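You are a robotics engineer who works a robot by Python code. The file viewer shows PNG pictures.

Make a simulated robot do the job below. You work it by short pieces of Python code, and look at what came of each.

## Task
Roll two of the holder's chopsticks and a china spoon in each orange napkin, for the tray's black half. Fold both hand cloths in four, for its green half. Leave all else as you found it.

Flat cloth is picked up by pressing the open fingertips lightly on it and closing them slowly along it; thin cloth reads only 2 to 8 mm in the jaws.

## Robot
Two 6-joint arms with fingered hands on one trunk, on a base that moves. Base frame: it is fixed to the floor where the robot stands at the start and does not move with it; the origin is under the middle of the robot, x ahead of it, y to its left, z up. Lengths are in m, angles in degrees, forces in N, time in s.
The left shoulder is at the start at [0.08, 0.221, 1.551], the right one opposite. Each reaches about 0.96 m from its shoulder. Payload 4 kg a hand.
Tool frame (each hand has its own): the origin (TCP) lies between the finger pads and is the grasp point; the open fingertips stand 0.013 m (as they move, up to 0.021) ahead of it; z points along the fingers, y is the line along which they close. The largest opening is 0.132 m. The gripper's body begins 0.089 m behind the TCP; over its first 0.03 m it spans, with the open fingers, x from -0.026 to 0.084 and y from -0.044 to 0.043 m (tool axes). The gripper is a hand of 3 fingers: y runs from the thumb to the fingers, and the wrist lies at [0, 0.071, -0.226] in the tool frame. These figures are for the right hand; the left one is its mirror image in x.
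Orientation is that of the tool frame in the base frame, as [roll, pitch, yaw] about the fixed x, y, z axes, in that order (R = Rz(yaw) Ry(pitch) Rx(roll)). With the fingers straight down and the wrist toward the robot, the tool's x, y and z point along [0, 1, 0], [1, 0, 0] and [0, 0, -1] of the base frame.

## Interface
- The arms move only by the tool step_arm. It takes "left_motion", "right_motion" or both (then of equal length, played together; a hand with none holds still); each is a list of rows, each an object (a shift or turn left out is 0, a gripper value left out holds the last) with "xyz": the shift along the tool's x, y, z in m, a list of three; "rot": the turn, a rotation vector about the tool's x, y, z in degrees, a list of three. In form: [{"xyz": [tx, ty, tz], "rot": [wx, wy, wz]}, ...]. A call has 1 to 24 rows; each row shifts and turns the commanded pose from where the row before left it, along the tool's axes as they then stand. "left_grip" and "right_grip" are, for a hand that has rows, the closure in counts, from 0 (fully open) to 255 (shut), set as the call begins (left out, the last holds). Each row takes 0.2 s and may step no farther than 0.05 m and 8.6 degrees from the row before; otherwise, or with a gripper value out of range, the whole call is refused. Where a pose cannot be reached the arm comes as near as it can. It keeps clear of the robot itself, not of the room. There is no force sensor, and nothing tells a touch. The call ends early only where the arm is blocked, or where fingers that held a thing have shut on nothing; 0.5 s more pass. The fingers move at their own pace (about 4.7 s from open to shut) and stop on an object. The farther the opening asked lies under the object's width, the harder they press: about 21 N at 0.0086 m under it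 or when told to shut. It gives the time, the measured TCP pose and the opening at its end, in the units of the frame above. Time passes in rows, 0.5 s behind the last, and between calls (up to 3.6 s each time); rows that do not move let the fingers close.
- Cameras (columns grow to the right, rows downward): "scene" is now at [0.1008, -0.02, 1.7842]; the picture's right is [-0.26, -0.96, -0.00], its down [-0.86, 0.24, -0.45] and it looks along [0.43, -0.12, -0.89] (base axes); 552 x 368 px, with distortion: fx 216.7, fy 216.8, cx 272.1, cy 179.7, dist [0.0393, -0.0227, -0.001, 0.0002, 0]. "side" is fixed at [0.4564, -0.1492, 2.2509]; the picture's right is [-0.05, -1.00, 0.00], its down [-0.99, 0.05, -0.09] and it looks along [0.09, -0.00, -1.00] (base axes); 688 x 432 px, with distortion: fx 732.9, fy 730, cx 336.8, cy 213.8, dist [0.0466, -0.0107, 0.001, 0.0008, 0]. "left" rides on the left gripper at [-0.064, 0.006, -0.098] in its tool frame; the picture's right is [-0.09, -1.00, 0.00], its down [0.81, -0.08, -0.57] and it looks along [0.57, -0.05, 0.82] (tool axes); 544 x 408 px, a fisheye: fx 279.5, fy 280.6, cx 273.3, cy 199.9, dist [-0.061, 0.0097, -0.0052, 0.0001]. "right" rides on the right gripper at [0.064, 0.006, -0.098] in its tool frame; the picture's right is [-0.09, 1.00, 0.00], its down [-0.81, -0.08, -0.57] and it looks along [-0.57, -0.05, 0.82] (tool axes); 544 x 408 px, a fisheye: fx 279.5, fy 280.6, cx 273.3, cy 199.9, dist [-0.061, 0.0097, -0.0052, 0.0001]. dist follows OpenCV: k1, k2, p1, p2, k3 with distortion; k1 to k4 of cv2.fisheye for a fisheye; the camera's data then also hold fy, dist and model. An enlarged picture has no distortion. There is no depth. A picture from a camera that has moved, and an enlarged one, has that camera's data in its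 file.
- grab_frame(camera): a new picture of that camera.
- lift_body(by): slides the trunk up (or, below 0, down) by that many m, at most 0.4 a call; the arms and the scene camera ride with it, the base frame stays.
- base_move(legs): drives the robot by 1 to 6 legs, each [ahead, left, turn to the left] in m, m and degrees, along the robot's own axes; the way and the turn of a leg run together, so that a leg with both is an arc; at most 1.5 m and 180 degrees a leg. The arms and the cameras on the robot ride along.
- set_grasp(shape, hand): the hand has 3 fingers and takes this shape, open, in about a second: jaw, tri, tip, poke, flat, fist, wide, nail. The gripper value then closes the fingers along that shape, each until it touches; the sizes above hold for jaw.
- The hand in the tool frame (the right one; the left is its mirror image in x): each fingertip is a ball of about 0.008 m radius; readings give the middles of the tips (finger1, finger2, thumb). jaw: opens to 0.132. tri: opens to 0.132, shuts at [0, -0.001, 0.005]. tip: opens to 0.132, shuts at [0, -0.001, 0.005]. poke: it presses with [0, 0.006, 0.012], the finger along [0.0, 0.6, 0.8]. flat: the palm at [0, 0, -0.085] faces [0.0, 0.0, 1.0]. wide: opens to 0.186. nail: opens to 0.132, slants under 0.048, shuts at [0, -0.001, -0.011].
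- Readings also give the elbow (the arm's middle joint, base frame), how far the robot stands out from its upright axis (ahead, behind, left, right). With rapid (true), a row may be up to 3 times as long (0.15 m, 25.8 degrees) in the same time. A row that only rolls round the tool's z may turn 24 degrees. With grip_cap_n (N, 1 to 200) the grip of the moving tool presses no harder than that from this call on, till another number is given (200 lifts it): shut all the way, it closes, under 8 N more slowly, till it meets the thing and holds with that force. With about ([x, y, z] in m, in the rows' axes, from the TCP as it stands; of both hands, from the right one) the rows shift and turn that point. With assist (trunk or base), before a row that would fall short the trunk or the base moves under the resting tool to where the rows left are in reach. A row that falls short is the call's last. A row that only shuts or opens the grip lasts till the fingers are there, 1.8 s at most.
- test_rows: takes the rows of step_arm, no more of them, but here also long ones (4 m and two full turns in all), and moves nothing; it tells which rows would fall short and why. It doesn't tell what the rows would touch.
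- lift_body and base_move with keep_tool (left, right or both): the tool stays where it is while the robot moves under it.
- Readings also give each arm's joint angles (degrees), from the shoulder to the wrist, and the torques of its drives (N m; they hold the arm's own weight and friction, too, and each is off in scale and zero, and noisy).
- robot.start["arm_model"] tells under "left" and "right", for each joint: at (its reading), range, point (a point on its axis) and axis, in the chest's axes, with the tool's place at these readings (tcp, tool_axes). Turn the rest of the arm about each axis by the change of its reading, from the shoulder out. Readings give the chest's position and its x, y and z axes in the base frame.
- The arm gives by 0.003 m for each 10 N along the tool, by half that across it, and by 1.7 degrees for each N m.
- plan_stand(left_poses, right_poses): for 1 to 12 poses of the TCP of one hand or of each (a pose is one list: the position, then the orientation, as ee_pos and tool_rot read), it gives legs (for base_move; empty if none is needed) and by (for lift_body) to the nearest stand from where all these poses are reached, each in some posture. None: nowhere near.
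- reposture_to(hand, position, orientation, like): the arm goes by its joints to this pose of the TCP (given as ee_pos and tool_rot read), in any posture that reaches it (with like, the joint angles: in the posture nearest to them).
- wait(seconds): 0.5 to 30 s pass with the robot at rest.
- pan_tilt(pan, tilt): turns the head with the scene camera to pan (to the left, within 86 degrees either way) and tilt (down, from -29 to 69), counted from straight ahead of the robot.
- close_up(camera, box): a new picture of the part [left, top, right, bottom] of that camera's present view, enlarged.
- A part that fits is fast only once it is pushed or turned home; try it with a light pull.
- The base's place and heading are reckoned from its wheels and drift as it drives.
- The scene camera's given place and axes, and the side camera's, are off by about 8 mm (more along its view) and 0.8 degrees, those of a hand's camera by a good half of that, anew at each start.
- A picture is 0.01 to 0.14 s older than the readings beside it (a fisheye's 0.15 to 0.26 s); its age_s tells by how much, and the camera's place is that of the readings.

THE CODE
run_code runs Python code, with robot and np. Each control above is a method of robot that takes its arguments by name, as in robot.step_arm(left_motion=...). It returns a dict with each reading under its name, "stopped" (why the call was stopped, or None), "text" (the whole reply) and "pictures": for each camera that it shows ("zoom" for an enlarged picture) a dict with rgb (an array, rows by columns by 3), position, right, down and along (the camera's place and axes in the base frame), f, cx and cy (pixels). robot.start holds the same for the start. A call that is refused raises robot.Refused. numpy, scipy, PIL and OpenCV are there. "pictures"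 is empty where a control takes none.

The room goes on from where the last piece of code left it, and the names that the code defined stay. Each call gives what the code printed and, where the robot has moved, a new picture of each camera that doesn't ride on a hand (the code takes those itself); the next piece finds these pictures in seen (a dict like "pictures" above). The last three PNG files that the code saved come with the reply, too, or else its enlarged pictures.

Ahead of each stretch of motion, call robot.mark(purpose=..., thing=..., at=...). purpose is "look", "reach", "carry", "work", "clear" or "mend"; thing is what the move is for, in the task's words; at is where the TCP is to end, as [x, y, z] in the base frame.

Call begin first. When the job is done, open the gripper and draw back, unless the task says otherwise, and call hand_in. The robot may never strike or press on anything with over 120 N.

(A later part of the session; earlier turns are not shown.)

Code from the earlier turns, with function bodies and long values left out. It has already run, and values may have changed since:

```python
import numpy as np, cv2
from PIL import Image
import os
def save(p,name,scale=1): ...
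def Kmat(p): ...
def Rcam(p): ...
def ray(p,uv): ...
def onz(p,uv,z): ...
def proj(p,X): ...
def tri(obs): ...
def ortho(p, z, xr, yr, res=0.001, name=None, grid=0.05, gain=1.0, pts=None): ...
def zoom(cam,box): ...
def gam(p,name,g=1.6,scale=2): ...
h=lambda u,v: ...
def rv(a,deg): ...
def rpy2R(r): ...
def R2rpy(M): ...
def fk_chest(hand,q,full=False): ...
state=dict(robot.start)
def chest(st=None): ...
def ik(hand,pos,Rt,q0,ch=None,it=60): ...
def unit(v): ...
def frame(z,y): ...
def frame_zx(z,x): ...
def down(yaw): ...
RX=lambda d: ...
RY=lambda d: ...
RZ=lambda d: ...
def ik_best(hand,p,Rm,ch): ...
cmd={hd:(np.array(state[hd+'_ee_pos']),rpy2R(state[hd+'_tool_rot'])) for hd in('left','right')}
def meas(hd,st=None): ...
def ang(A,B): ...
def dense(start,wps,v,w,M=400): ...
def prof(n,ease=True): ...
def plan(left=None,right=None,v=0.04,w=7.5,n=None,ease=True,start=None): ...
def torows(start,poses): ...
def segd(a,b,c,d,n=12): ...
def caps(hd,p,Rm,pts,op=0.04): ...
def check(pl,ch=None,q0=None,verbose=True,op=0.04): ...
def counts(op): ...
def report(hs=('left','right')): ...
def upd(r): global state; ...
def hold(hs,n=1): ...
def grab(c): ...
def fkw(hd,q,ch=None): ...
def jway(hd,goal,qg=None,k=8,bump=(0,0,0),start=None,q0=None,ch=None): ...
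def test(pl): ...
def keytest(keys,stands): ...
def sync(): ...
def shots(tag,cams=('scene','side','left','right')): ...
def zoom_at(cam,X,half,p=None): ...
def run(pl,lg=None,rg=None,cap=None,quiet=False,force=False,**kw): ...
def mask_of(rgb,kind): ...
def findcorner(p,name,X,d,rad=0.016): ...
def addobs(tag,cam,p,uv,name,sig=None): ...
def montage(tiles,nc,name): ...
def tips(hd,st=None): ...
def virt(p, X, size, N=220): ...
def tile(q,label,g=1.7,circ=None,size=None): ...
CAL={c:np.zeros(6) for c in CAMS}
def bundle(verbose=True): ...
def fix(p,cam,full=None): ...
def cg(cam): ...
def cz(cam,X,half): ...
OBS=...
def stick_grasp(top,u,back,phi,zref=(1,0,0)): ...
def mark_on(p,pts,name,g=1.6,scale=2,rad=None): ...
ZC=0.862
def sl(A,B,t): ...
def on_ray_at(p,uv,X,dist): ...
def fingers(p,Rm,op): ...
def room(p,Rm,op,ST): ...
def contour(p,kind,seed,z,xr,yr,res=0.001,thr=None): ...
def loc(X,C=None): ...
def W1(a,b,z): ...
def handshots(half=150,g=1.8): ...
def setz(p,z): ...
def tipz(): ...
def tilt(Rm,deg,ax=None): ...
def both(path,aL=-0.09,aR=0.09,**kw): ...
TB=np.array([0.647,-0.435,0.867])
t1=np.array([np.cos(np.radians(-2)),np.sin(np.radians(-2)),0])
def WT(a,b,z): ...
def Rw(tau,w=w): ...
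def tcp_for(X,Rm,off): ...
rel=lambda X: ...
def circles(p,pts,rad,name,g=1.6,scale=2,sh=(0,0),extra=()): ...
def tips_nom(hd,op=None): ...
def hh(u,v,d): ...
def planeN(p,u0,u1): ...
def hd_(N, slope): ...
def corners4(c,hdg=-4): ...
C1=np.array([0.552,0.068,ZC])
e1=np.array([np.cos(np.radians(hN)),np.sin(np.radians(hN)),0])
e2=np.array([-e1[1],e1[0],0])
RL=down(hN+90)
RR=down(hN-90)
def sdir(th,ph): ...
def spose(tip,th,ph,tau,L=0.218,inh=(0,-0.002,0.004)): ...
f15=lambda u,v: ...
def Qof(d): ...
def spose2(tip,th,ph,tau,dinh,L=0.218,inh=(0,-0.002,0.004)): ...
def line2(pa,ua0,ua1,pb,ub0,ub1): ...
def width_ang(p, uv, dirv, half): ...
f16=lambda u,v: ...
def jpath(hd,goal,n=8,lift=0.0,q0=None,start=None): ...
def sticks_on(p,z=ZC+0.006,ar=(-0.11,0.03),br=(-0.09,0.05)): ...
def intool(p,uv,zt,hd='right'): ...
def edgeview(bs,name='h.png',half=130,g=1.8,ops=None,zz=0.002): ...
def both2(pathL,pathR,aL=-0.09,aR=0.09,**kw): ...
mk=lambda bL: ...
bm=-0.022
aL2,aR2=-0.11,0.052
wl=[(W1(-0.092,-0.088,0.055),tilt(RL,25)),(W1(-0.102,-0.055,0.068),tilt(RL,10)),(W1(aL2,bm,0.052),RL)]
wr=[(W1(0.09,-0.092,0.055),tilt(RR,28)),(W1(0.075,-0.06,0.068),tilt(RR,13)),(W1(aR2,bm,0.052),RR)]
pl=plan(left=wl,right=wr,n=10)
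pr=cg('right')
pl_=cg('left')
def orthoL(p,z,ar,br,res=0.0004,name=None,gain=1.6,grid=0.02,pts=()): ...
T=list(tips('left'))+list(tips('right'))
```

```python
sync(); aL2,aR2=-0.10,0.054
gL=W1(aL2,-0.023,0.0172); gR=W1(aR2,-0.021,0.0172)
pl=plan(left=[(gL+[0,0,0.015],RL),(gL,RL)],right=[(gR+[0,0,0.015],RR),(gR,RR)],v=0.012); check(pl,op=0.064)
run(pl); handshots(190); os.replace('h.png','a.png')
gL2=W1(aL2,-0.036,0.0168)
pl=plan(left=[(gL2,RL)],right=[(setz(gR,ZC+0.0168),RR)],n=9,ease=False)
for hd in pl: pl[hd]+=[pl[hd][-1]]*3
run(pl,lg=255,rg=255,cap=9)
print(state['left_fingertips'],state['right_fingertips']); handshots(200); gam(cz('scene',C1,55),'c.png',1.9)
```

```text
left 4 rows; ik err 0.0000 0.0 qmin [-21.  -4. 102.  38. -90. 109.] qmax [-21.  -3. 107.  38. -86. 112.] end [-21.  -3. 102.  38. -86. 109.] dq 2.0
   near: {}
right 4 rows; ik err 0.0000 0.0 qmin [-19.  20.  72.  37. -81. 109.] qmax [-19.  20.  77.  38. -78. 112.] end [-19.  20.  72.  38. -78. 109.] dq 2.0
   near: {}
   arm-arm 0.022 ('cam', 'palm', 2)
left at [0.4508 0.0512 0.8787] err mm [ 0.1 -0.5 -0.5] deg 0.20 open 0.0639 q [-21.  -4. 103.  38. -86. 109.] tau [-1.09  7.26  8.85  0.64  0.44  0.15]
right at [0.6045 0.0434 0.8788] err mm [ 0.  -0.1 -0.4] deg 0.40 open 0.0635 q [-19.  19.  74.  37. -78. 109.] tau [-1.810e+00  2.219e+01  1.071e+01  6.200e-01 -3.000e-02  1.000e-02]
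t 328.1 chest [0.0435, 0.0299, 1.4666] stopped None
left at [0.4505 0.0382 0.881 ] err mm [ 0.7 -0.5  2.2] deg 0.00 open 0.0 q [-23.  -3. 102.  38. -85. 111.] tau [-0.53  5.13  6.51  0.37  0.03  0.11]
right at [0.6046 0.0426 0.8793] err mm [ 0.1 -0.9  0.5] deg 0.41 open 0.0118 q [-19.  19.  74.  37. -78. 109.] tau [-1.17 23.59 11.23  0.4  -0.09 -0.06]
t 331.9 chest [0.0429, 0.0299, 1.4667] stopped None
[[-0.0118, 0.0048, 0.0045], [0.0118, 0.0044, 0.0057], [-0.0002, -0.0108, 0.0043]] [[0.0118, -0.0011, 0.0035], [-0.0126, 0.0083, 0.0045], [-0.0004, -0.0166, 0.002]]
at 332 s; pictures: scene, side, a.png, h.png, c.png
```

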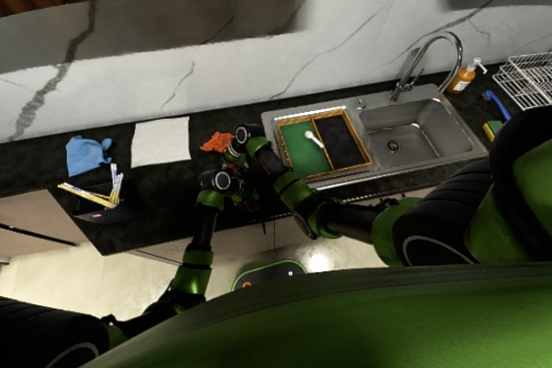

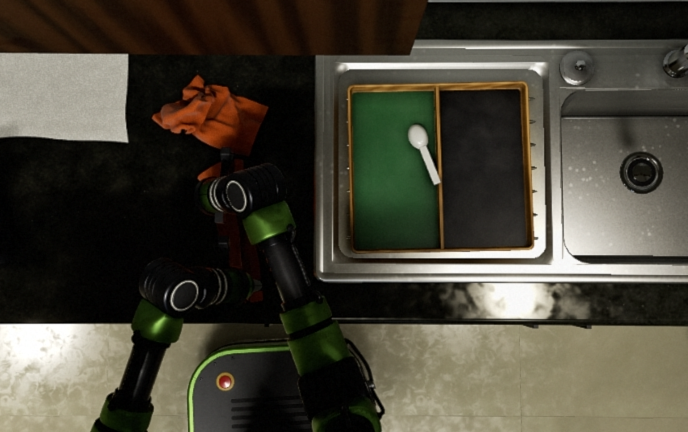

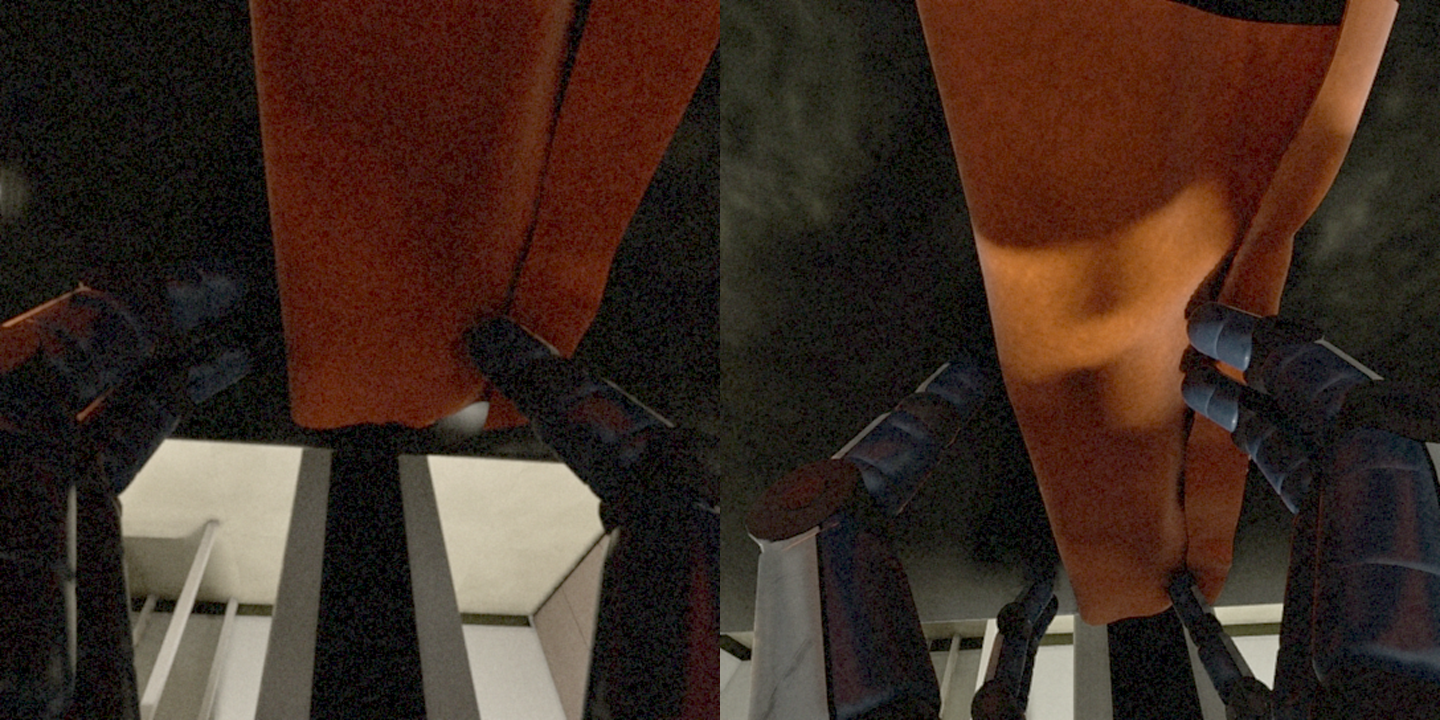

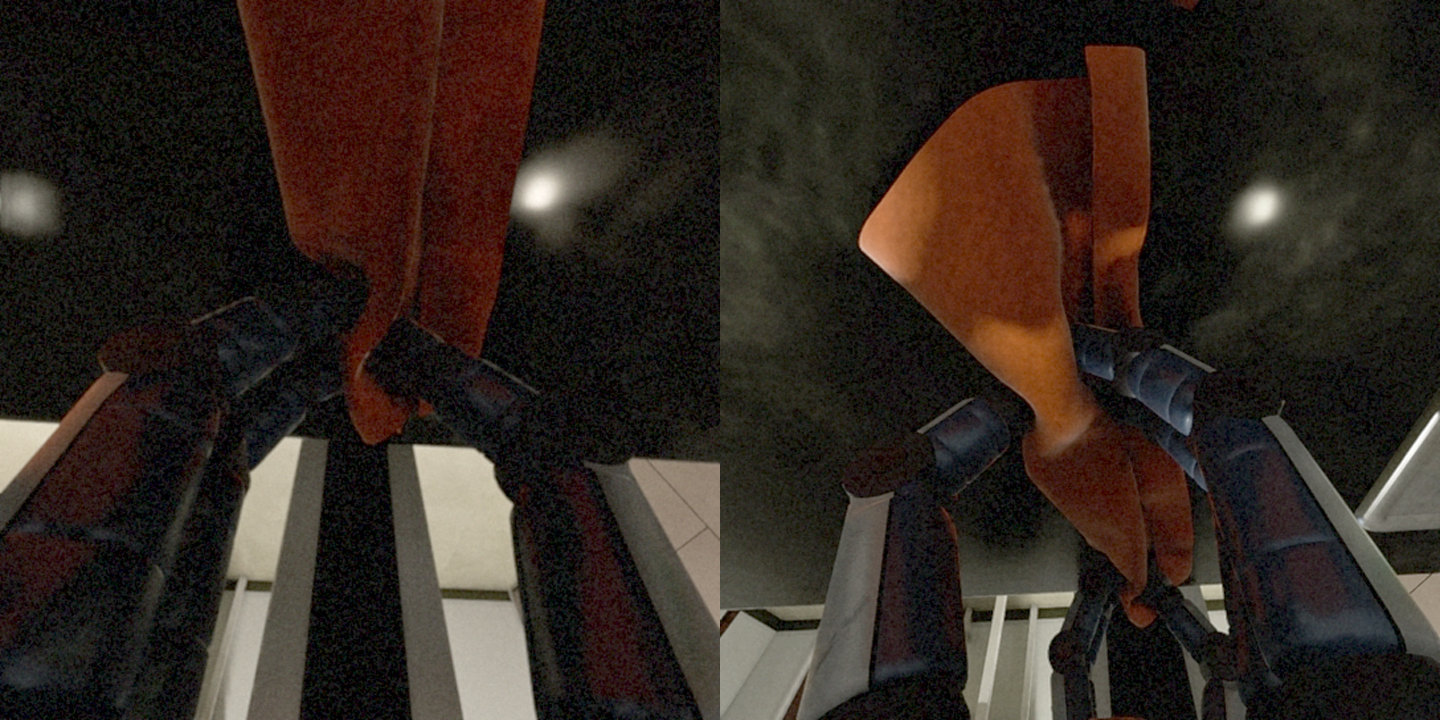

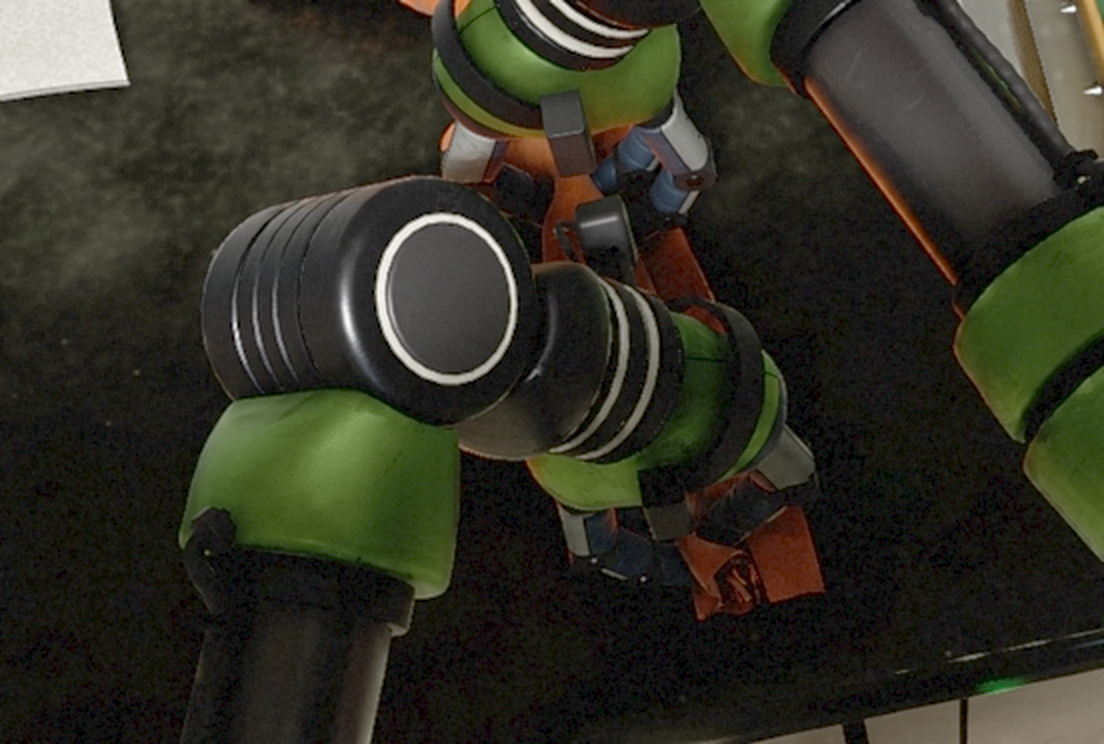

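```python
pr=cg('right'); gam(pr,'a.png',1.8,2)
mark_on(cz('side',W1(0.05,-0.02,0),70),list(tips('right')),'b.png',g=2.0)
gam(cz('scene',W1(-0.11,-0.03,0),20),'c.png',2.0)
```

```text
at 332 s; pictures: a.png, b.png, c.png
```

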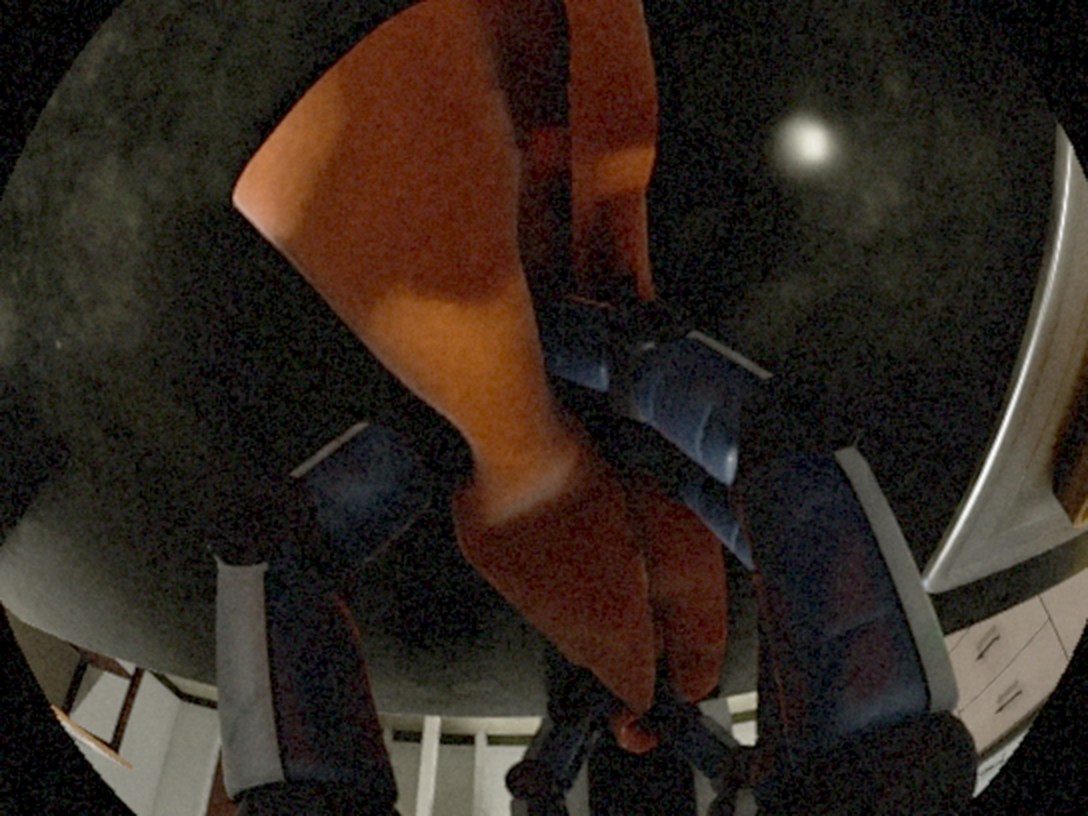

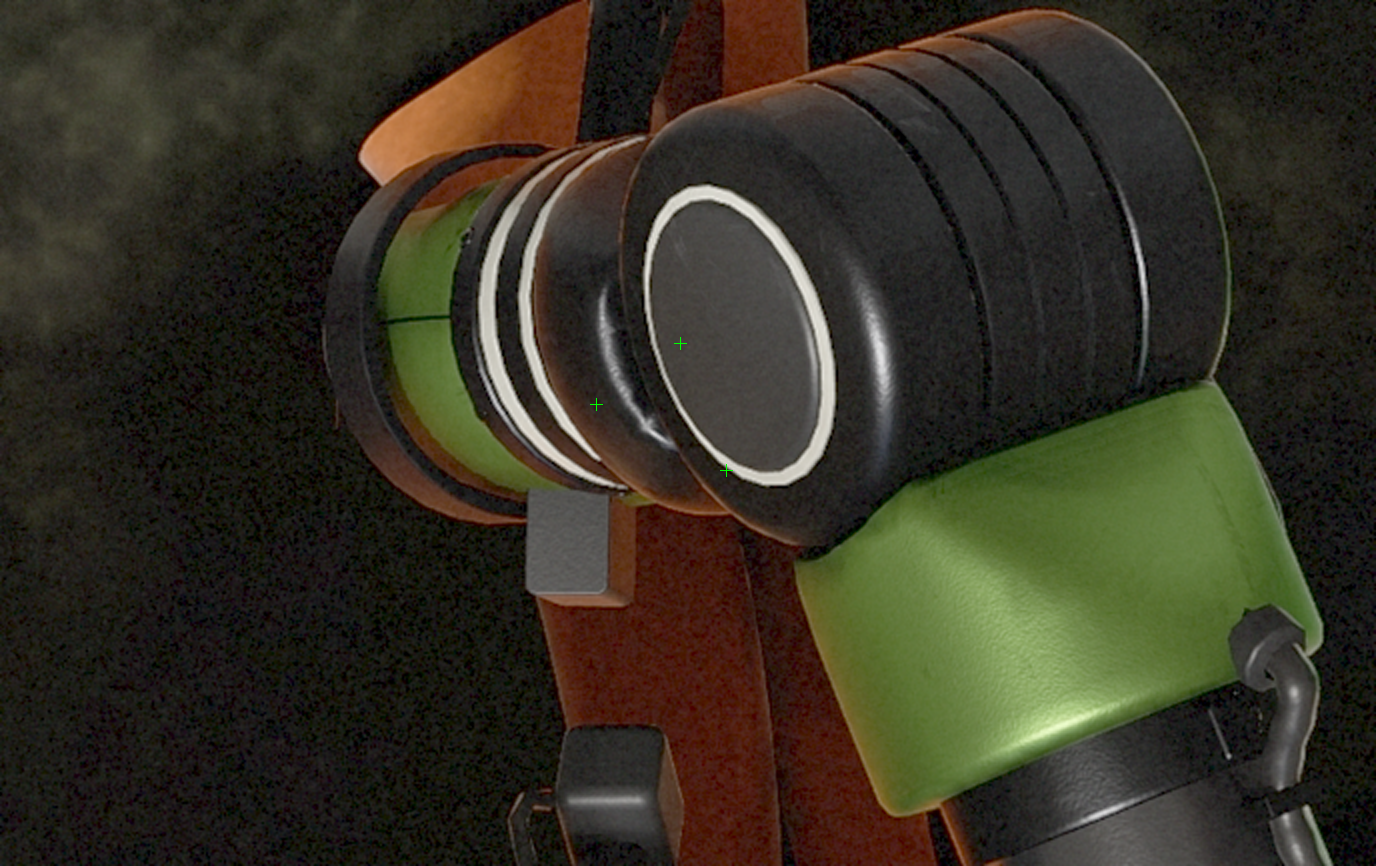

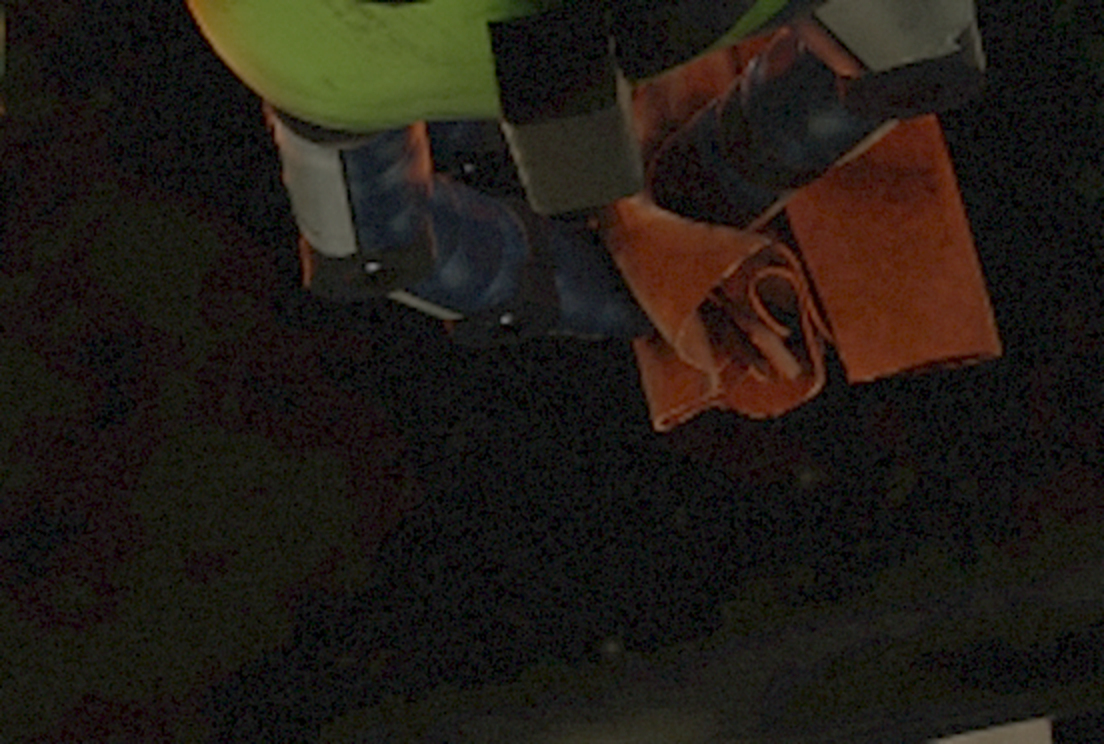

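```python
pL,pR=cmd['left'][0],cmd['right'][0]
robot.mark(purpose='carry',thing='first roll to the tray\'s black half',at=WT(0.054,-0.035,0.016).round(3).tolist())
pl=plan(left=[(pL+[0,0,0.03],RL),(pL+[0.01,0,0.085]+e2*0.005,RL)],right=[(pR+[0,0,0.03],RR),(pR+[0.01,0,0.085]-e2*0.005,RR)],v=0.010); check(pl,op=0.01)
run(pl)
handshots(204); gam(cz('scene',W1(0,-0.03,0.08),60),'c.png',1.9); mark_on(cz('side',W1(0,-0.03,0.08),130),[],'b.png',g=2.0)
```

```text
left 11 rows; ik err 0.0000 0.0 qmin [-23.  -3. 102.  37. -97. 111.] qmax [-22.   1. 112.  38. -85. 118.] end [-22.   1. 112.  38. -97. 118.] dq 1.0
   near: {}
right 11 rows; ik err 0.0000 0.0 qmin [-19.  20.  73.  37. -89. 110.] qmax [-18.  22.  83.  37. -78. 116.] end [-18.  22.  83.  37. -89. 116.] dq 2.0
   near: {}
   arm-arm 0.022 ('cam', 'palm', 9)
left at [0.4602 0.0436 0.9639] err mm [ 0.  -0.1  0.1] deg 0.10 open 0.0 q [-22.   0. 113.  38. -97. 118.] tau [-1.31  7.91  8.62  0.59  0.26  0.1 ]
right at [0.6148 0.0375 0.9638] err mm [ 0.6 -1.   0. ] deg 0.41 open 0.0071 q [-18.  21.  85.  36. -89. 117.] tau [-1.63 24.61 10.79  0.46  0.03  0.1 ]
t 335.0 chest [0.0436, 0.0297, 1.4666] stopped None
at 335 s; pictures: scene, side, h.png, c.png, b.png
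```

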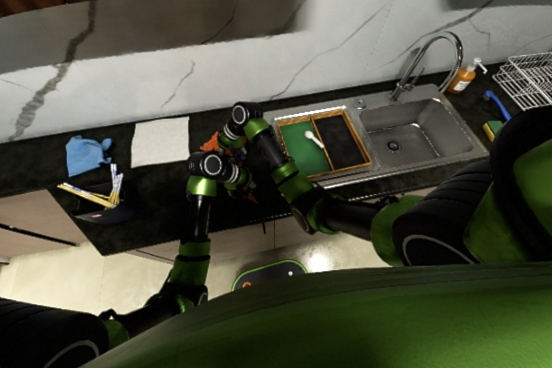

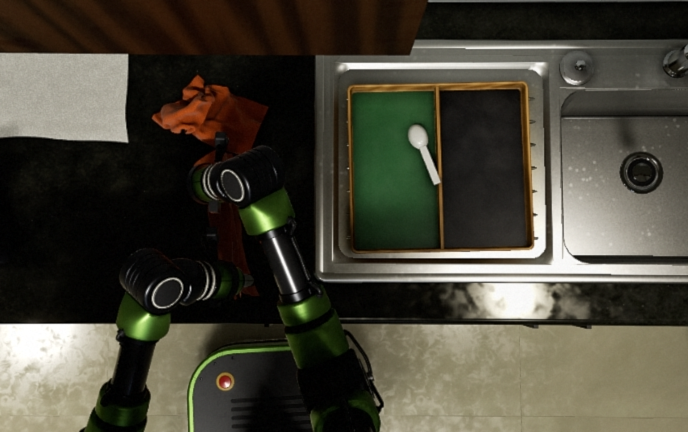

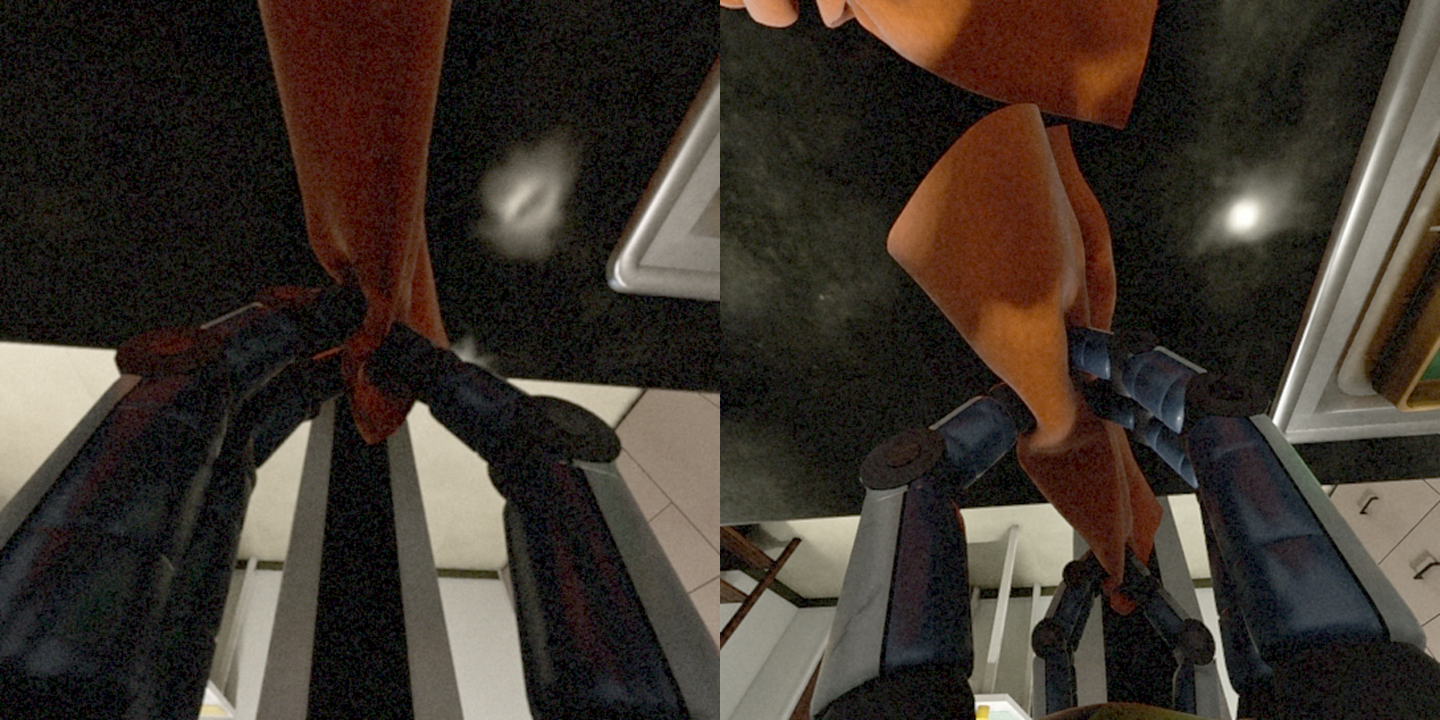

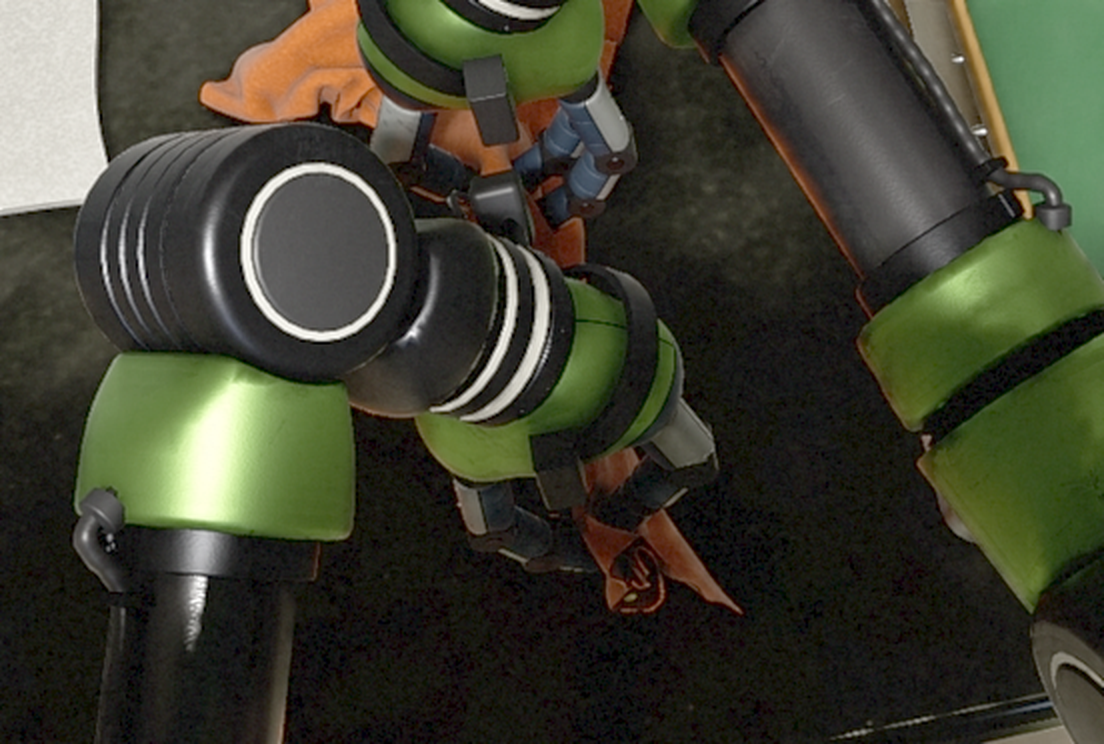

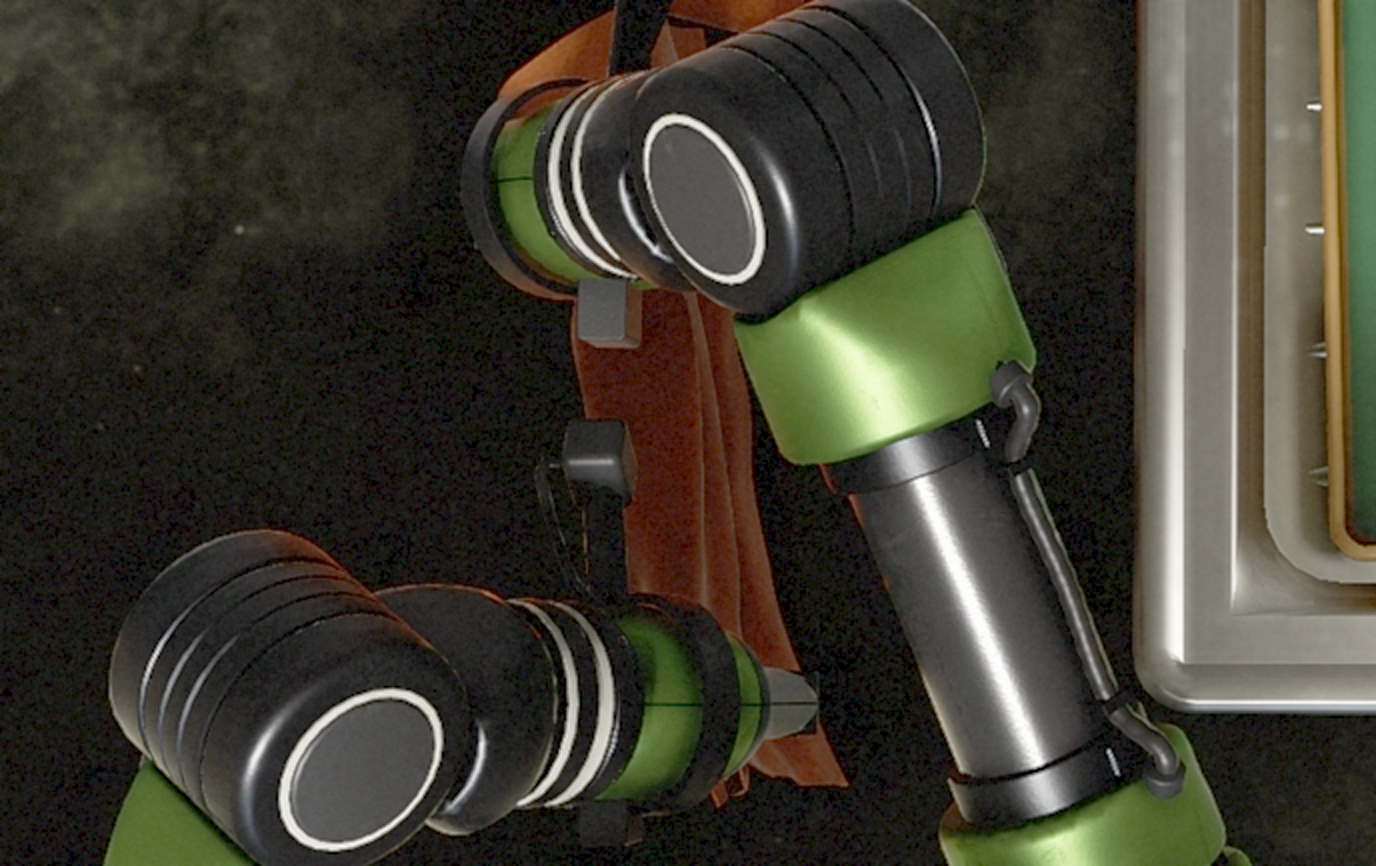

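```python
print(list(OBS.keys())); print({k:v for k,v in state.items() if 'stand' in k or 'robot' in k or 'trunk' in k})
RLt=down(90-2); RRt=down(-90-2)
cp,cR=chest()
def trayp(b,z,t=0,aLt=-0.094,aRt=0.060,dbl=-0.004):
    return (WT(aLt,b+dbl,z-0.867),rv(t1,t)@RLt),(WT(aRt,b,z-0.867),rv(t1,t)@RRt)
for dy in(-0.25,-0.30,-0.35,-0.42):
    ch=(cp+[0.052*dy,dy,0],cR); print('dy',dy)
    P=[trayp(0.0,0.95,10),trayp(-0.01,0.90,8),trayp(-0.04,0.885,0)]
    check({'left':[p[0] for p in P],'right':[p[1] for p in P]},ch=ch,op=0.03)
print(CAL)
```

```text
['holder', 'c2', 'c5', 'c3', 'cl']
{'trunk travel left (down, up)': [-0.719, 0.121], 'robot x, y, heading': [0.0386, 0.0311, -0.2], 'stands out': [0.66, 0.29, 0.31, 0.31]}
dy -0.25
left 3 rows; ik err 0.0000 0.0 qmin [-42.  38.  38.  23. -75. 116.] qmax [-42.  41.  56.  36. -57. 128.] end [-42.  41.  38.  36. -57. 116.] dq 12.0
   near: {}
right 3 rows; ik err 0.0000 0.0 qmin [ 10.  39.  37.  40. -96.  77.] qmax [ 10.  42.  51.  50. -87.  85.] end [ 10.  42.  37.  40. -87.  77.] dq 13.0
   near: {}
   arm-arm -0.006 ('wrist', 'fore', 0)
dy -0.3
left 3 rows; ik err 0.0000 0.0 qmin [-39.  32.  53.  24. -81. 117.] qmax [-38.  33.  67.  35. -64. 126.] end [-38.  33.  53.  35. -64. 117.] dq 9.0
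   near: {}
right 3 rows; ik err 0.0000 0.0 qmin [  5.  38.  40.  40. -93.  81.] qmax [  5.  40.  53.  50. -85.  88.] end [  5.  40.  40.  40. -85.  81.] dq 12.0
   near: {}
   arm-arm 0.008 ('wrist', 'fore', 0)
dy -0.35
left 3 rows; ik err 0.0000 0.0 qmin [-34.  27.  62.  25. -85. 115.] qmax [-34.  27.  75.  35. -70. 124.] end [-34.  27.  62.  35. -70. 115.] dq 9.0
   near: {}
right 3 rows; ik err 0.0000 0.0 qmin [  0.  38.  40.  41. -89.  84.] qmax [  1.  40.  53.  50. -82.  91.] end [  1.  40.  40.  41. -82.  85.] dq 12.0
   near: {}
   arm-arm 0.021 ('wrist', 'fore', 0)
dy -0.42
left 3 rows; ik err 0.0000 0.0 qmin [-28.  21.  72.  27. -91. 112.] qmax [-27.  22.  83.  37. -76. 119.] end [-27.  21.  72.  37. -76. 112.] dq 8.0
   near: {}
right 3 rows; ik err 0.0000 0.0 qmin [ -6.  40.  36.  41. -83.  87.] qmax [ -6.  43.  50.  50. -76.  95.] end [ -6.  43.  36.  41. -76.  88.] dq 13.0
   near: {}
   arm-arm 0.022 ('cam', 'palm', 2)
{'side': array([-0.00396318, -0.00179886,  0.00164573, -0.00182642,  0.00295014,
        0.00060805]), 'scene': array([-0.00456436,  0.01514636,  0.00730493,  0.00396102, -0.00379211,
        0.00403826]), 'left': array([-0.0006583 ,  0.00547689,  0.01603257, -0.0046054 , -0.00187463,
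       -0.00069705]), 'right': array([-5.34671533e-03, -8.84734112e-04, -3.82365470e-05,  7.39897271e-03,
        1.15268838e-02,  3.55704578e-03])}
at 335 s; pictures: none, as the robot has not moved
```

```python
TB_old=TB.copy(); C1_old=C1.copy(); CAL_old={k:v.copy() for k,v in CAL.items()}
side_before=cg('side'); scene_before=cg('scene')
r=upd(robot.base_move(legs=[[-0.0175,-0.36,0]])); print(r['stopped'], state['robot x, y, heading']); sync(); report()
RIMT=[WT(a,b,0.02) for a,b in[(-0.151,-0.083),(0.159,-0.083),(-0.151,0.083),(0.159,0.083),(-0.151,0.249),(0.159,0.249)]]
def rimview(p,name=None,res=0.0005): return ortho(p,0.887,(0.46,0.84),(-0.56,-0.15),res=res,gain=1.5,grid=0.02,name=name)
pc=cz('scene',WT(0,0.08,0),90); psd=cz('side',WT(0,0.08,0),140)
rimview(pc,'a.png'); rimview(psd,'b.png')
T=list(tips('left'))+list(tips('right'))
mark_on(psd,T,'c.png',g=1.6)
```

```text
None [0.0245, -0.3396, -0.2]
left at [ 0.4427 -0.3232  0.9635] err mm [0. 0. 0.] deg 0.00 open 0.0 q [-22.   0. 113.  38. -97. 118.] tau [-1.4   8.57  8.87  0.72  0.35  0.07]
right at [ 0.5972 -0.3288  0.964 ] err mm [0. 0. 0.] deg 0.00 open 0.0071 q [-18.  21.  85.  36. -89. 117.] tau [-0.84 23.41 11.62  0.52 -0.11 -0.03]
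t 337.8 chest [0.0262, -0.3364, 1.4666] stopped None
at 338 s; pictures: scene, side, a.png, b.png, c.png
```

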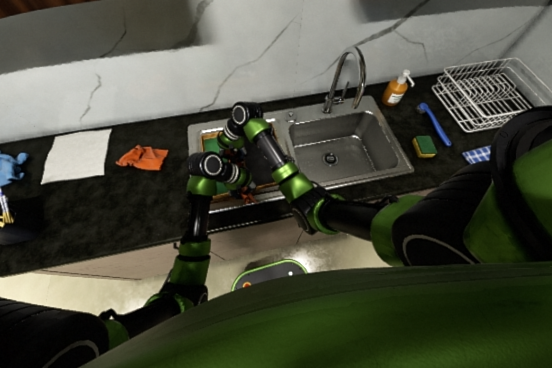

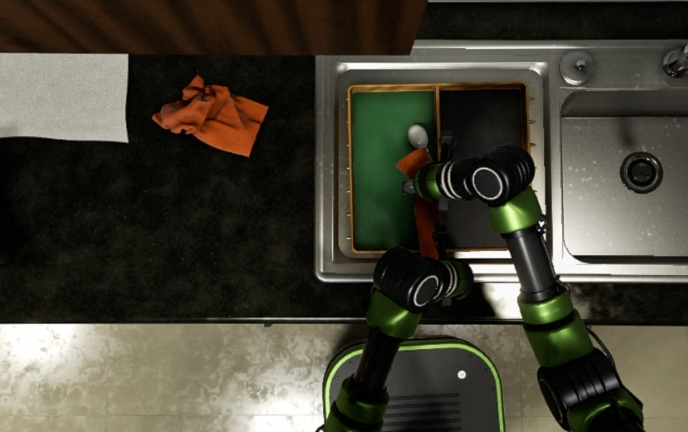

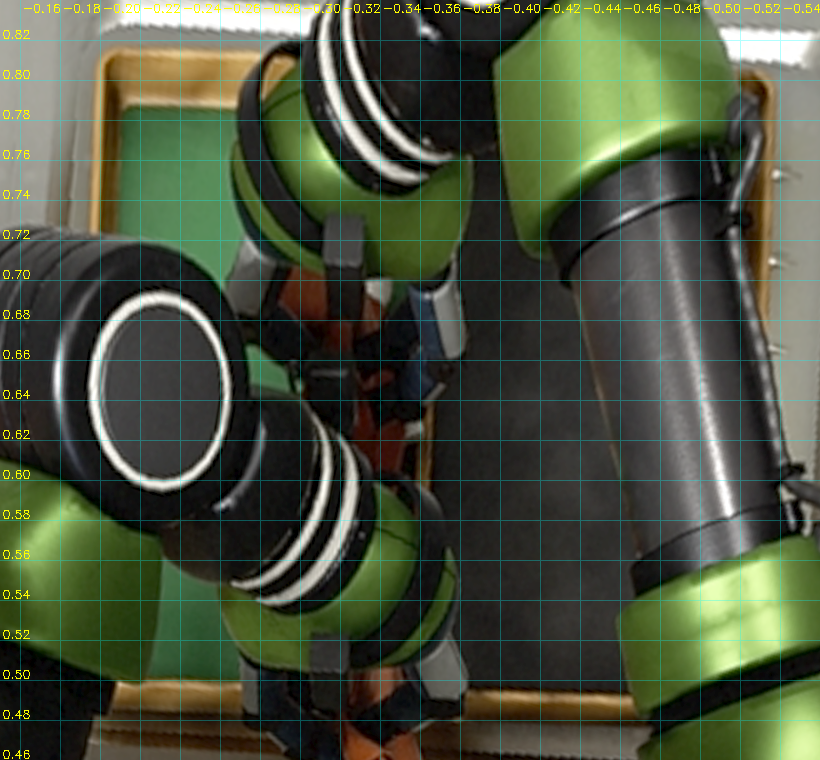

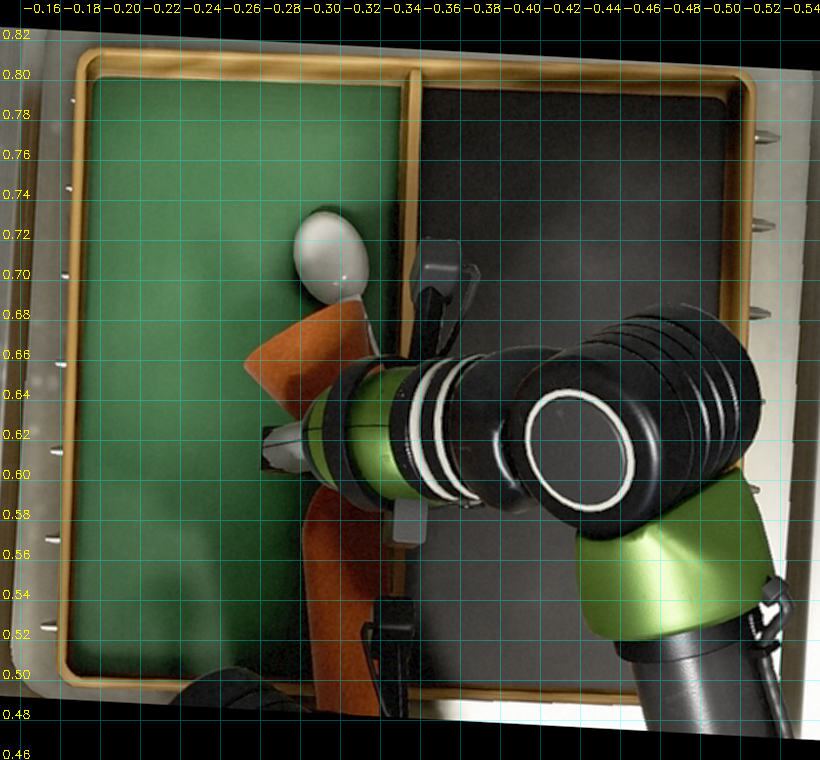

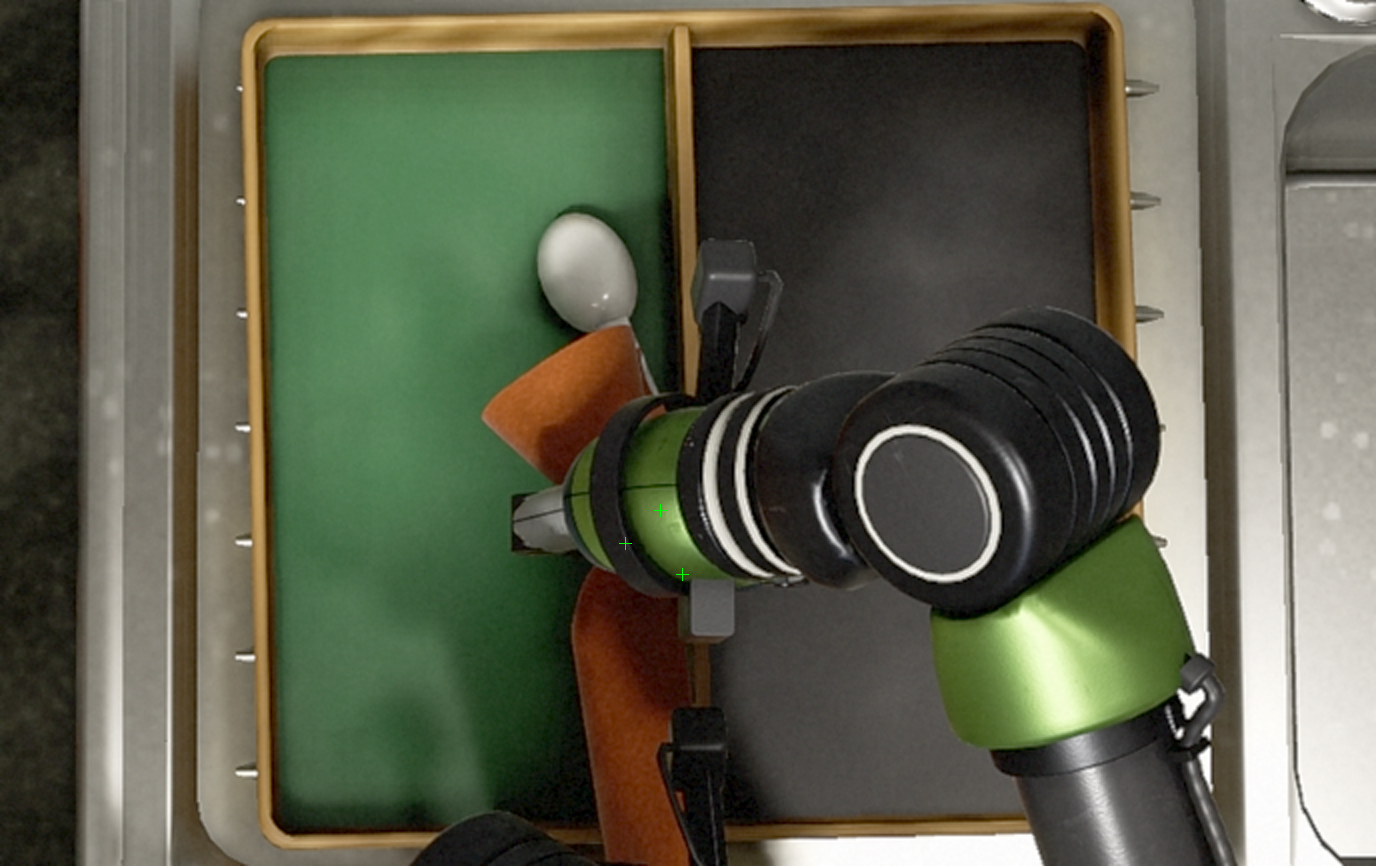

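```python
pr=cg('right'); pl_=cg('left')
A=[rimview(p) for p in(pr,pl_)]
Image.fromarray(np.hstack(A)).save('a.png')
```

```text
at 338 s; pictures: a.png
```

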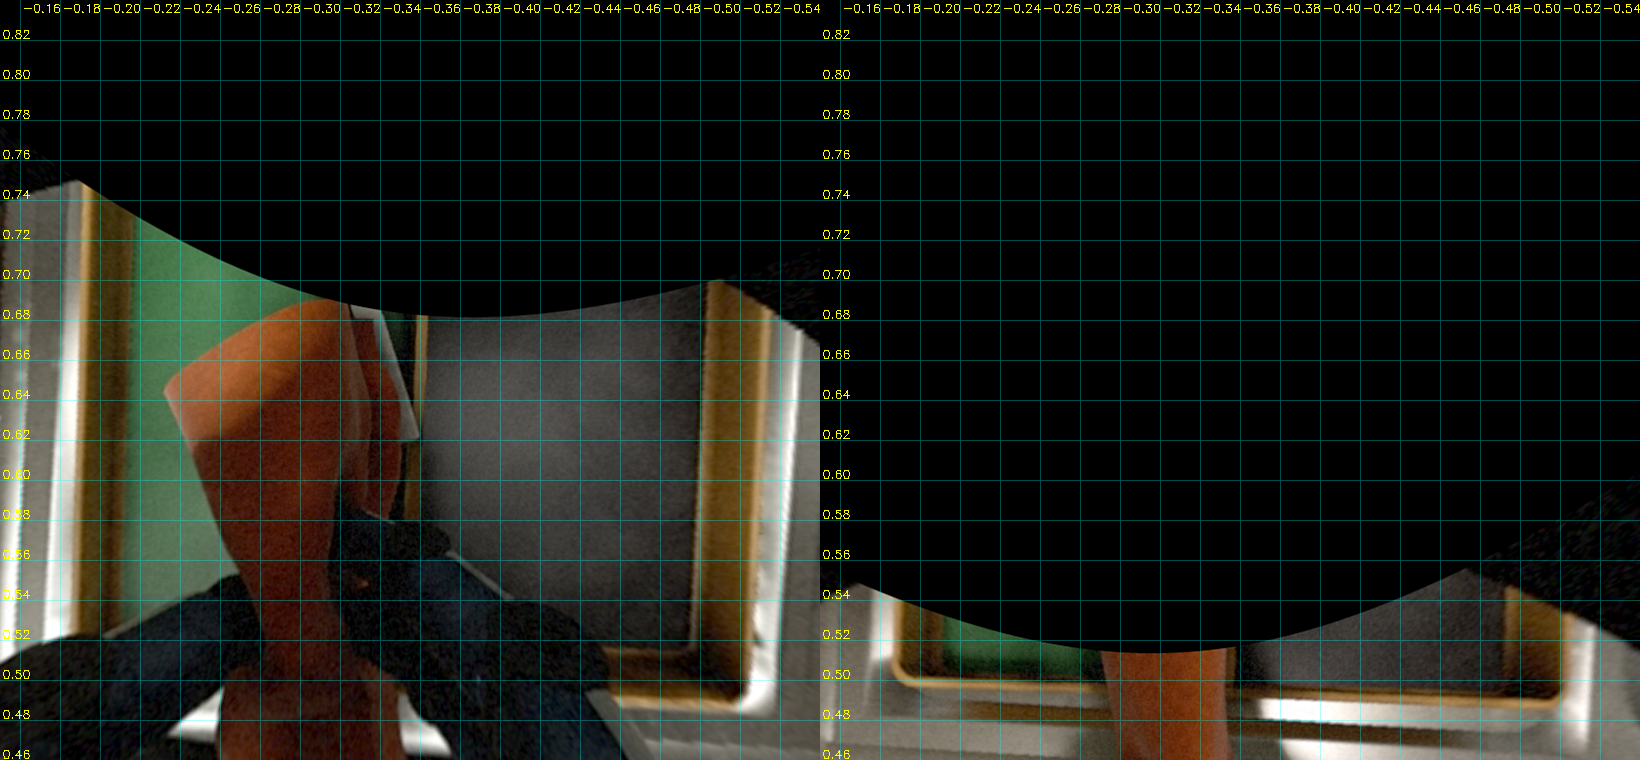

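```python
TB=TB_old+[-0.001,-0.007,0]
aLt,aRt=-0.093,0.061
def tp2(b,z,t=0,dbl=-0.005): return trayp(b,z,t,aLt,aRt,dbl)
P=[tp2(0.04,0.962,6),tp2(0.008,0.945,10),tp2(0.004,0.922,12)]
P[0]=((P[0][0][0]-t1*0.012,P[0][0][1]),(P[0][1][0]-t1*0.012,P[0][1][1]))
pl=plan(left=[p[0] for p in P],right=[p[1] for p in P],v=0.02); check(pl,op=0.01)
d=[np.linalg.norm(a[0]-b[0]) for a,b in zip(pl['left'],pl['right'])]; print(np.round(d,4))
run(pl)
handshots(204); gam(cz('scene',WT(-0.03,0,0.02),60),'c.png',1.7); mark_on(cz('side',WT(0,0.02,0),130),[],'b.png',g=1.7)
```

```text
left 12 rows; ik err 0.0000 0.0 qmin [-34.   2.  72.  24. -96. 118.] qmax [-22.  26. 111.  38. -83. 123.] end [-34.  26.  72.  24. -83. 122.] dq 5.0
   near: {}
right 12 rows; ik err 0.0000 0.0 qmin [-17.  23.  45.  37. -88.  87.] qmax [ -0.  39.  82.  52. -85. 115.] end [ -0.  39.  45.  52. -85.  87.] dq 4.0
   near: {}
   arm-arm 0.02 ('wrist', 'fore', 11)
[0.1546 0.1545 0.1545 0.1546 0.1546 0.1547 0.1547 0.1544 0.1542 0.1541
 0.1541 0.1541]
left at [ 0.5529 -0.4416  0.9218] err mm [-0.1 -1.8 -0.2] deg 0.32 open 0.0 q [-34.  25.  74.  23. -84. 122.] tau [-1.03 14.71  8.87  0.32  0.18  0.2 ]
right at [ 0.7072 -0.442   0.9214] err mm [ 0.1 -1.9 -0.6] deg 0.33 open 0.0068 q [ -0.  37.  49.  52. -85.  88.] tau [-1.74 30.51 10.89  0.97 -0.34  0.05]
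t 342.2 chest [0.0276, -0.3415, 1.4666] stopped None
at 342 s; pictures: scene, side, h.png, c.png, b.png
```

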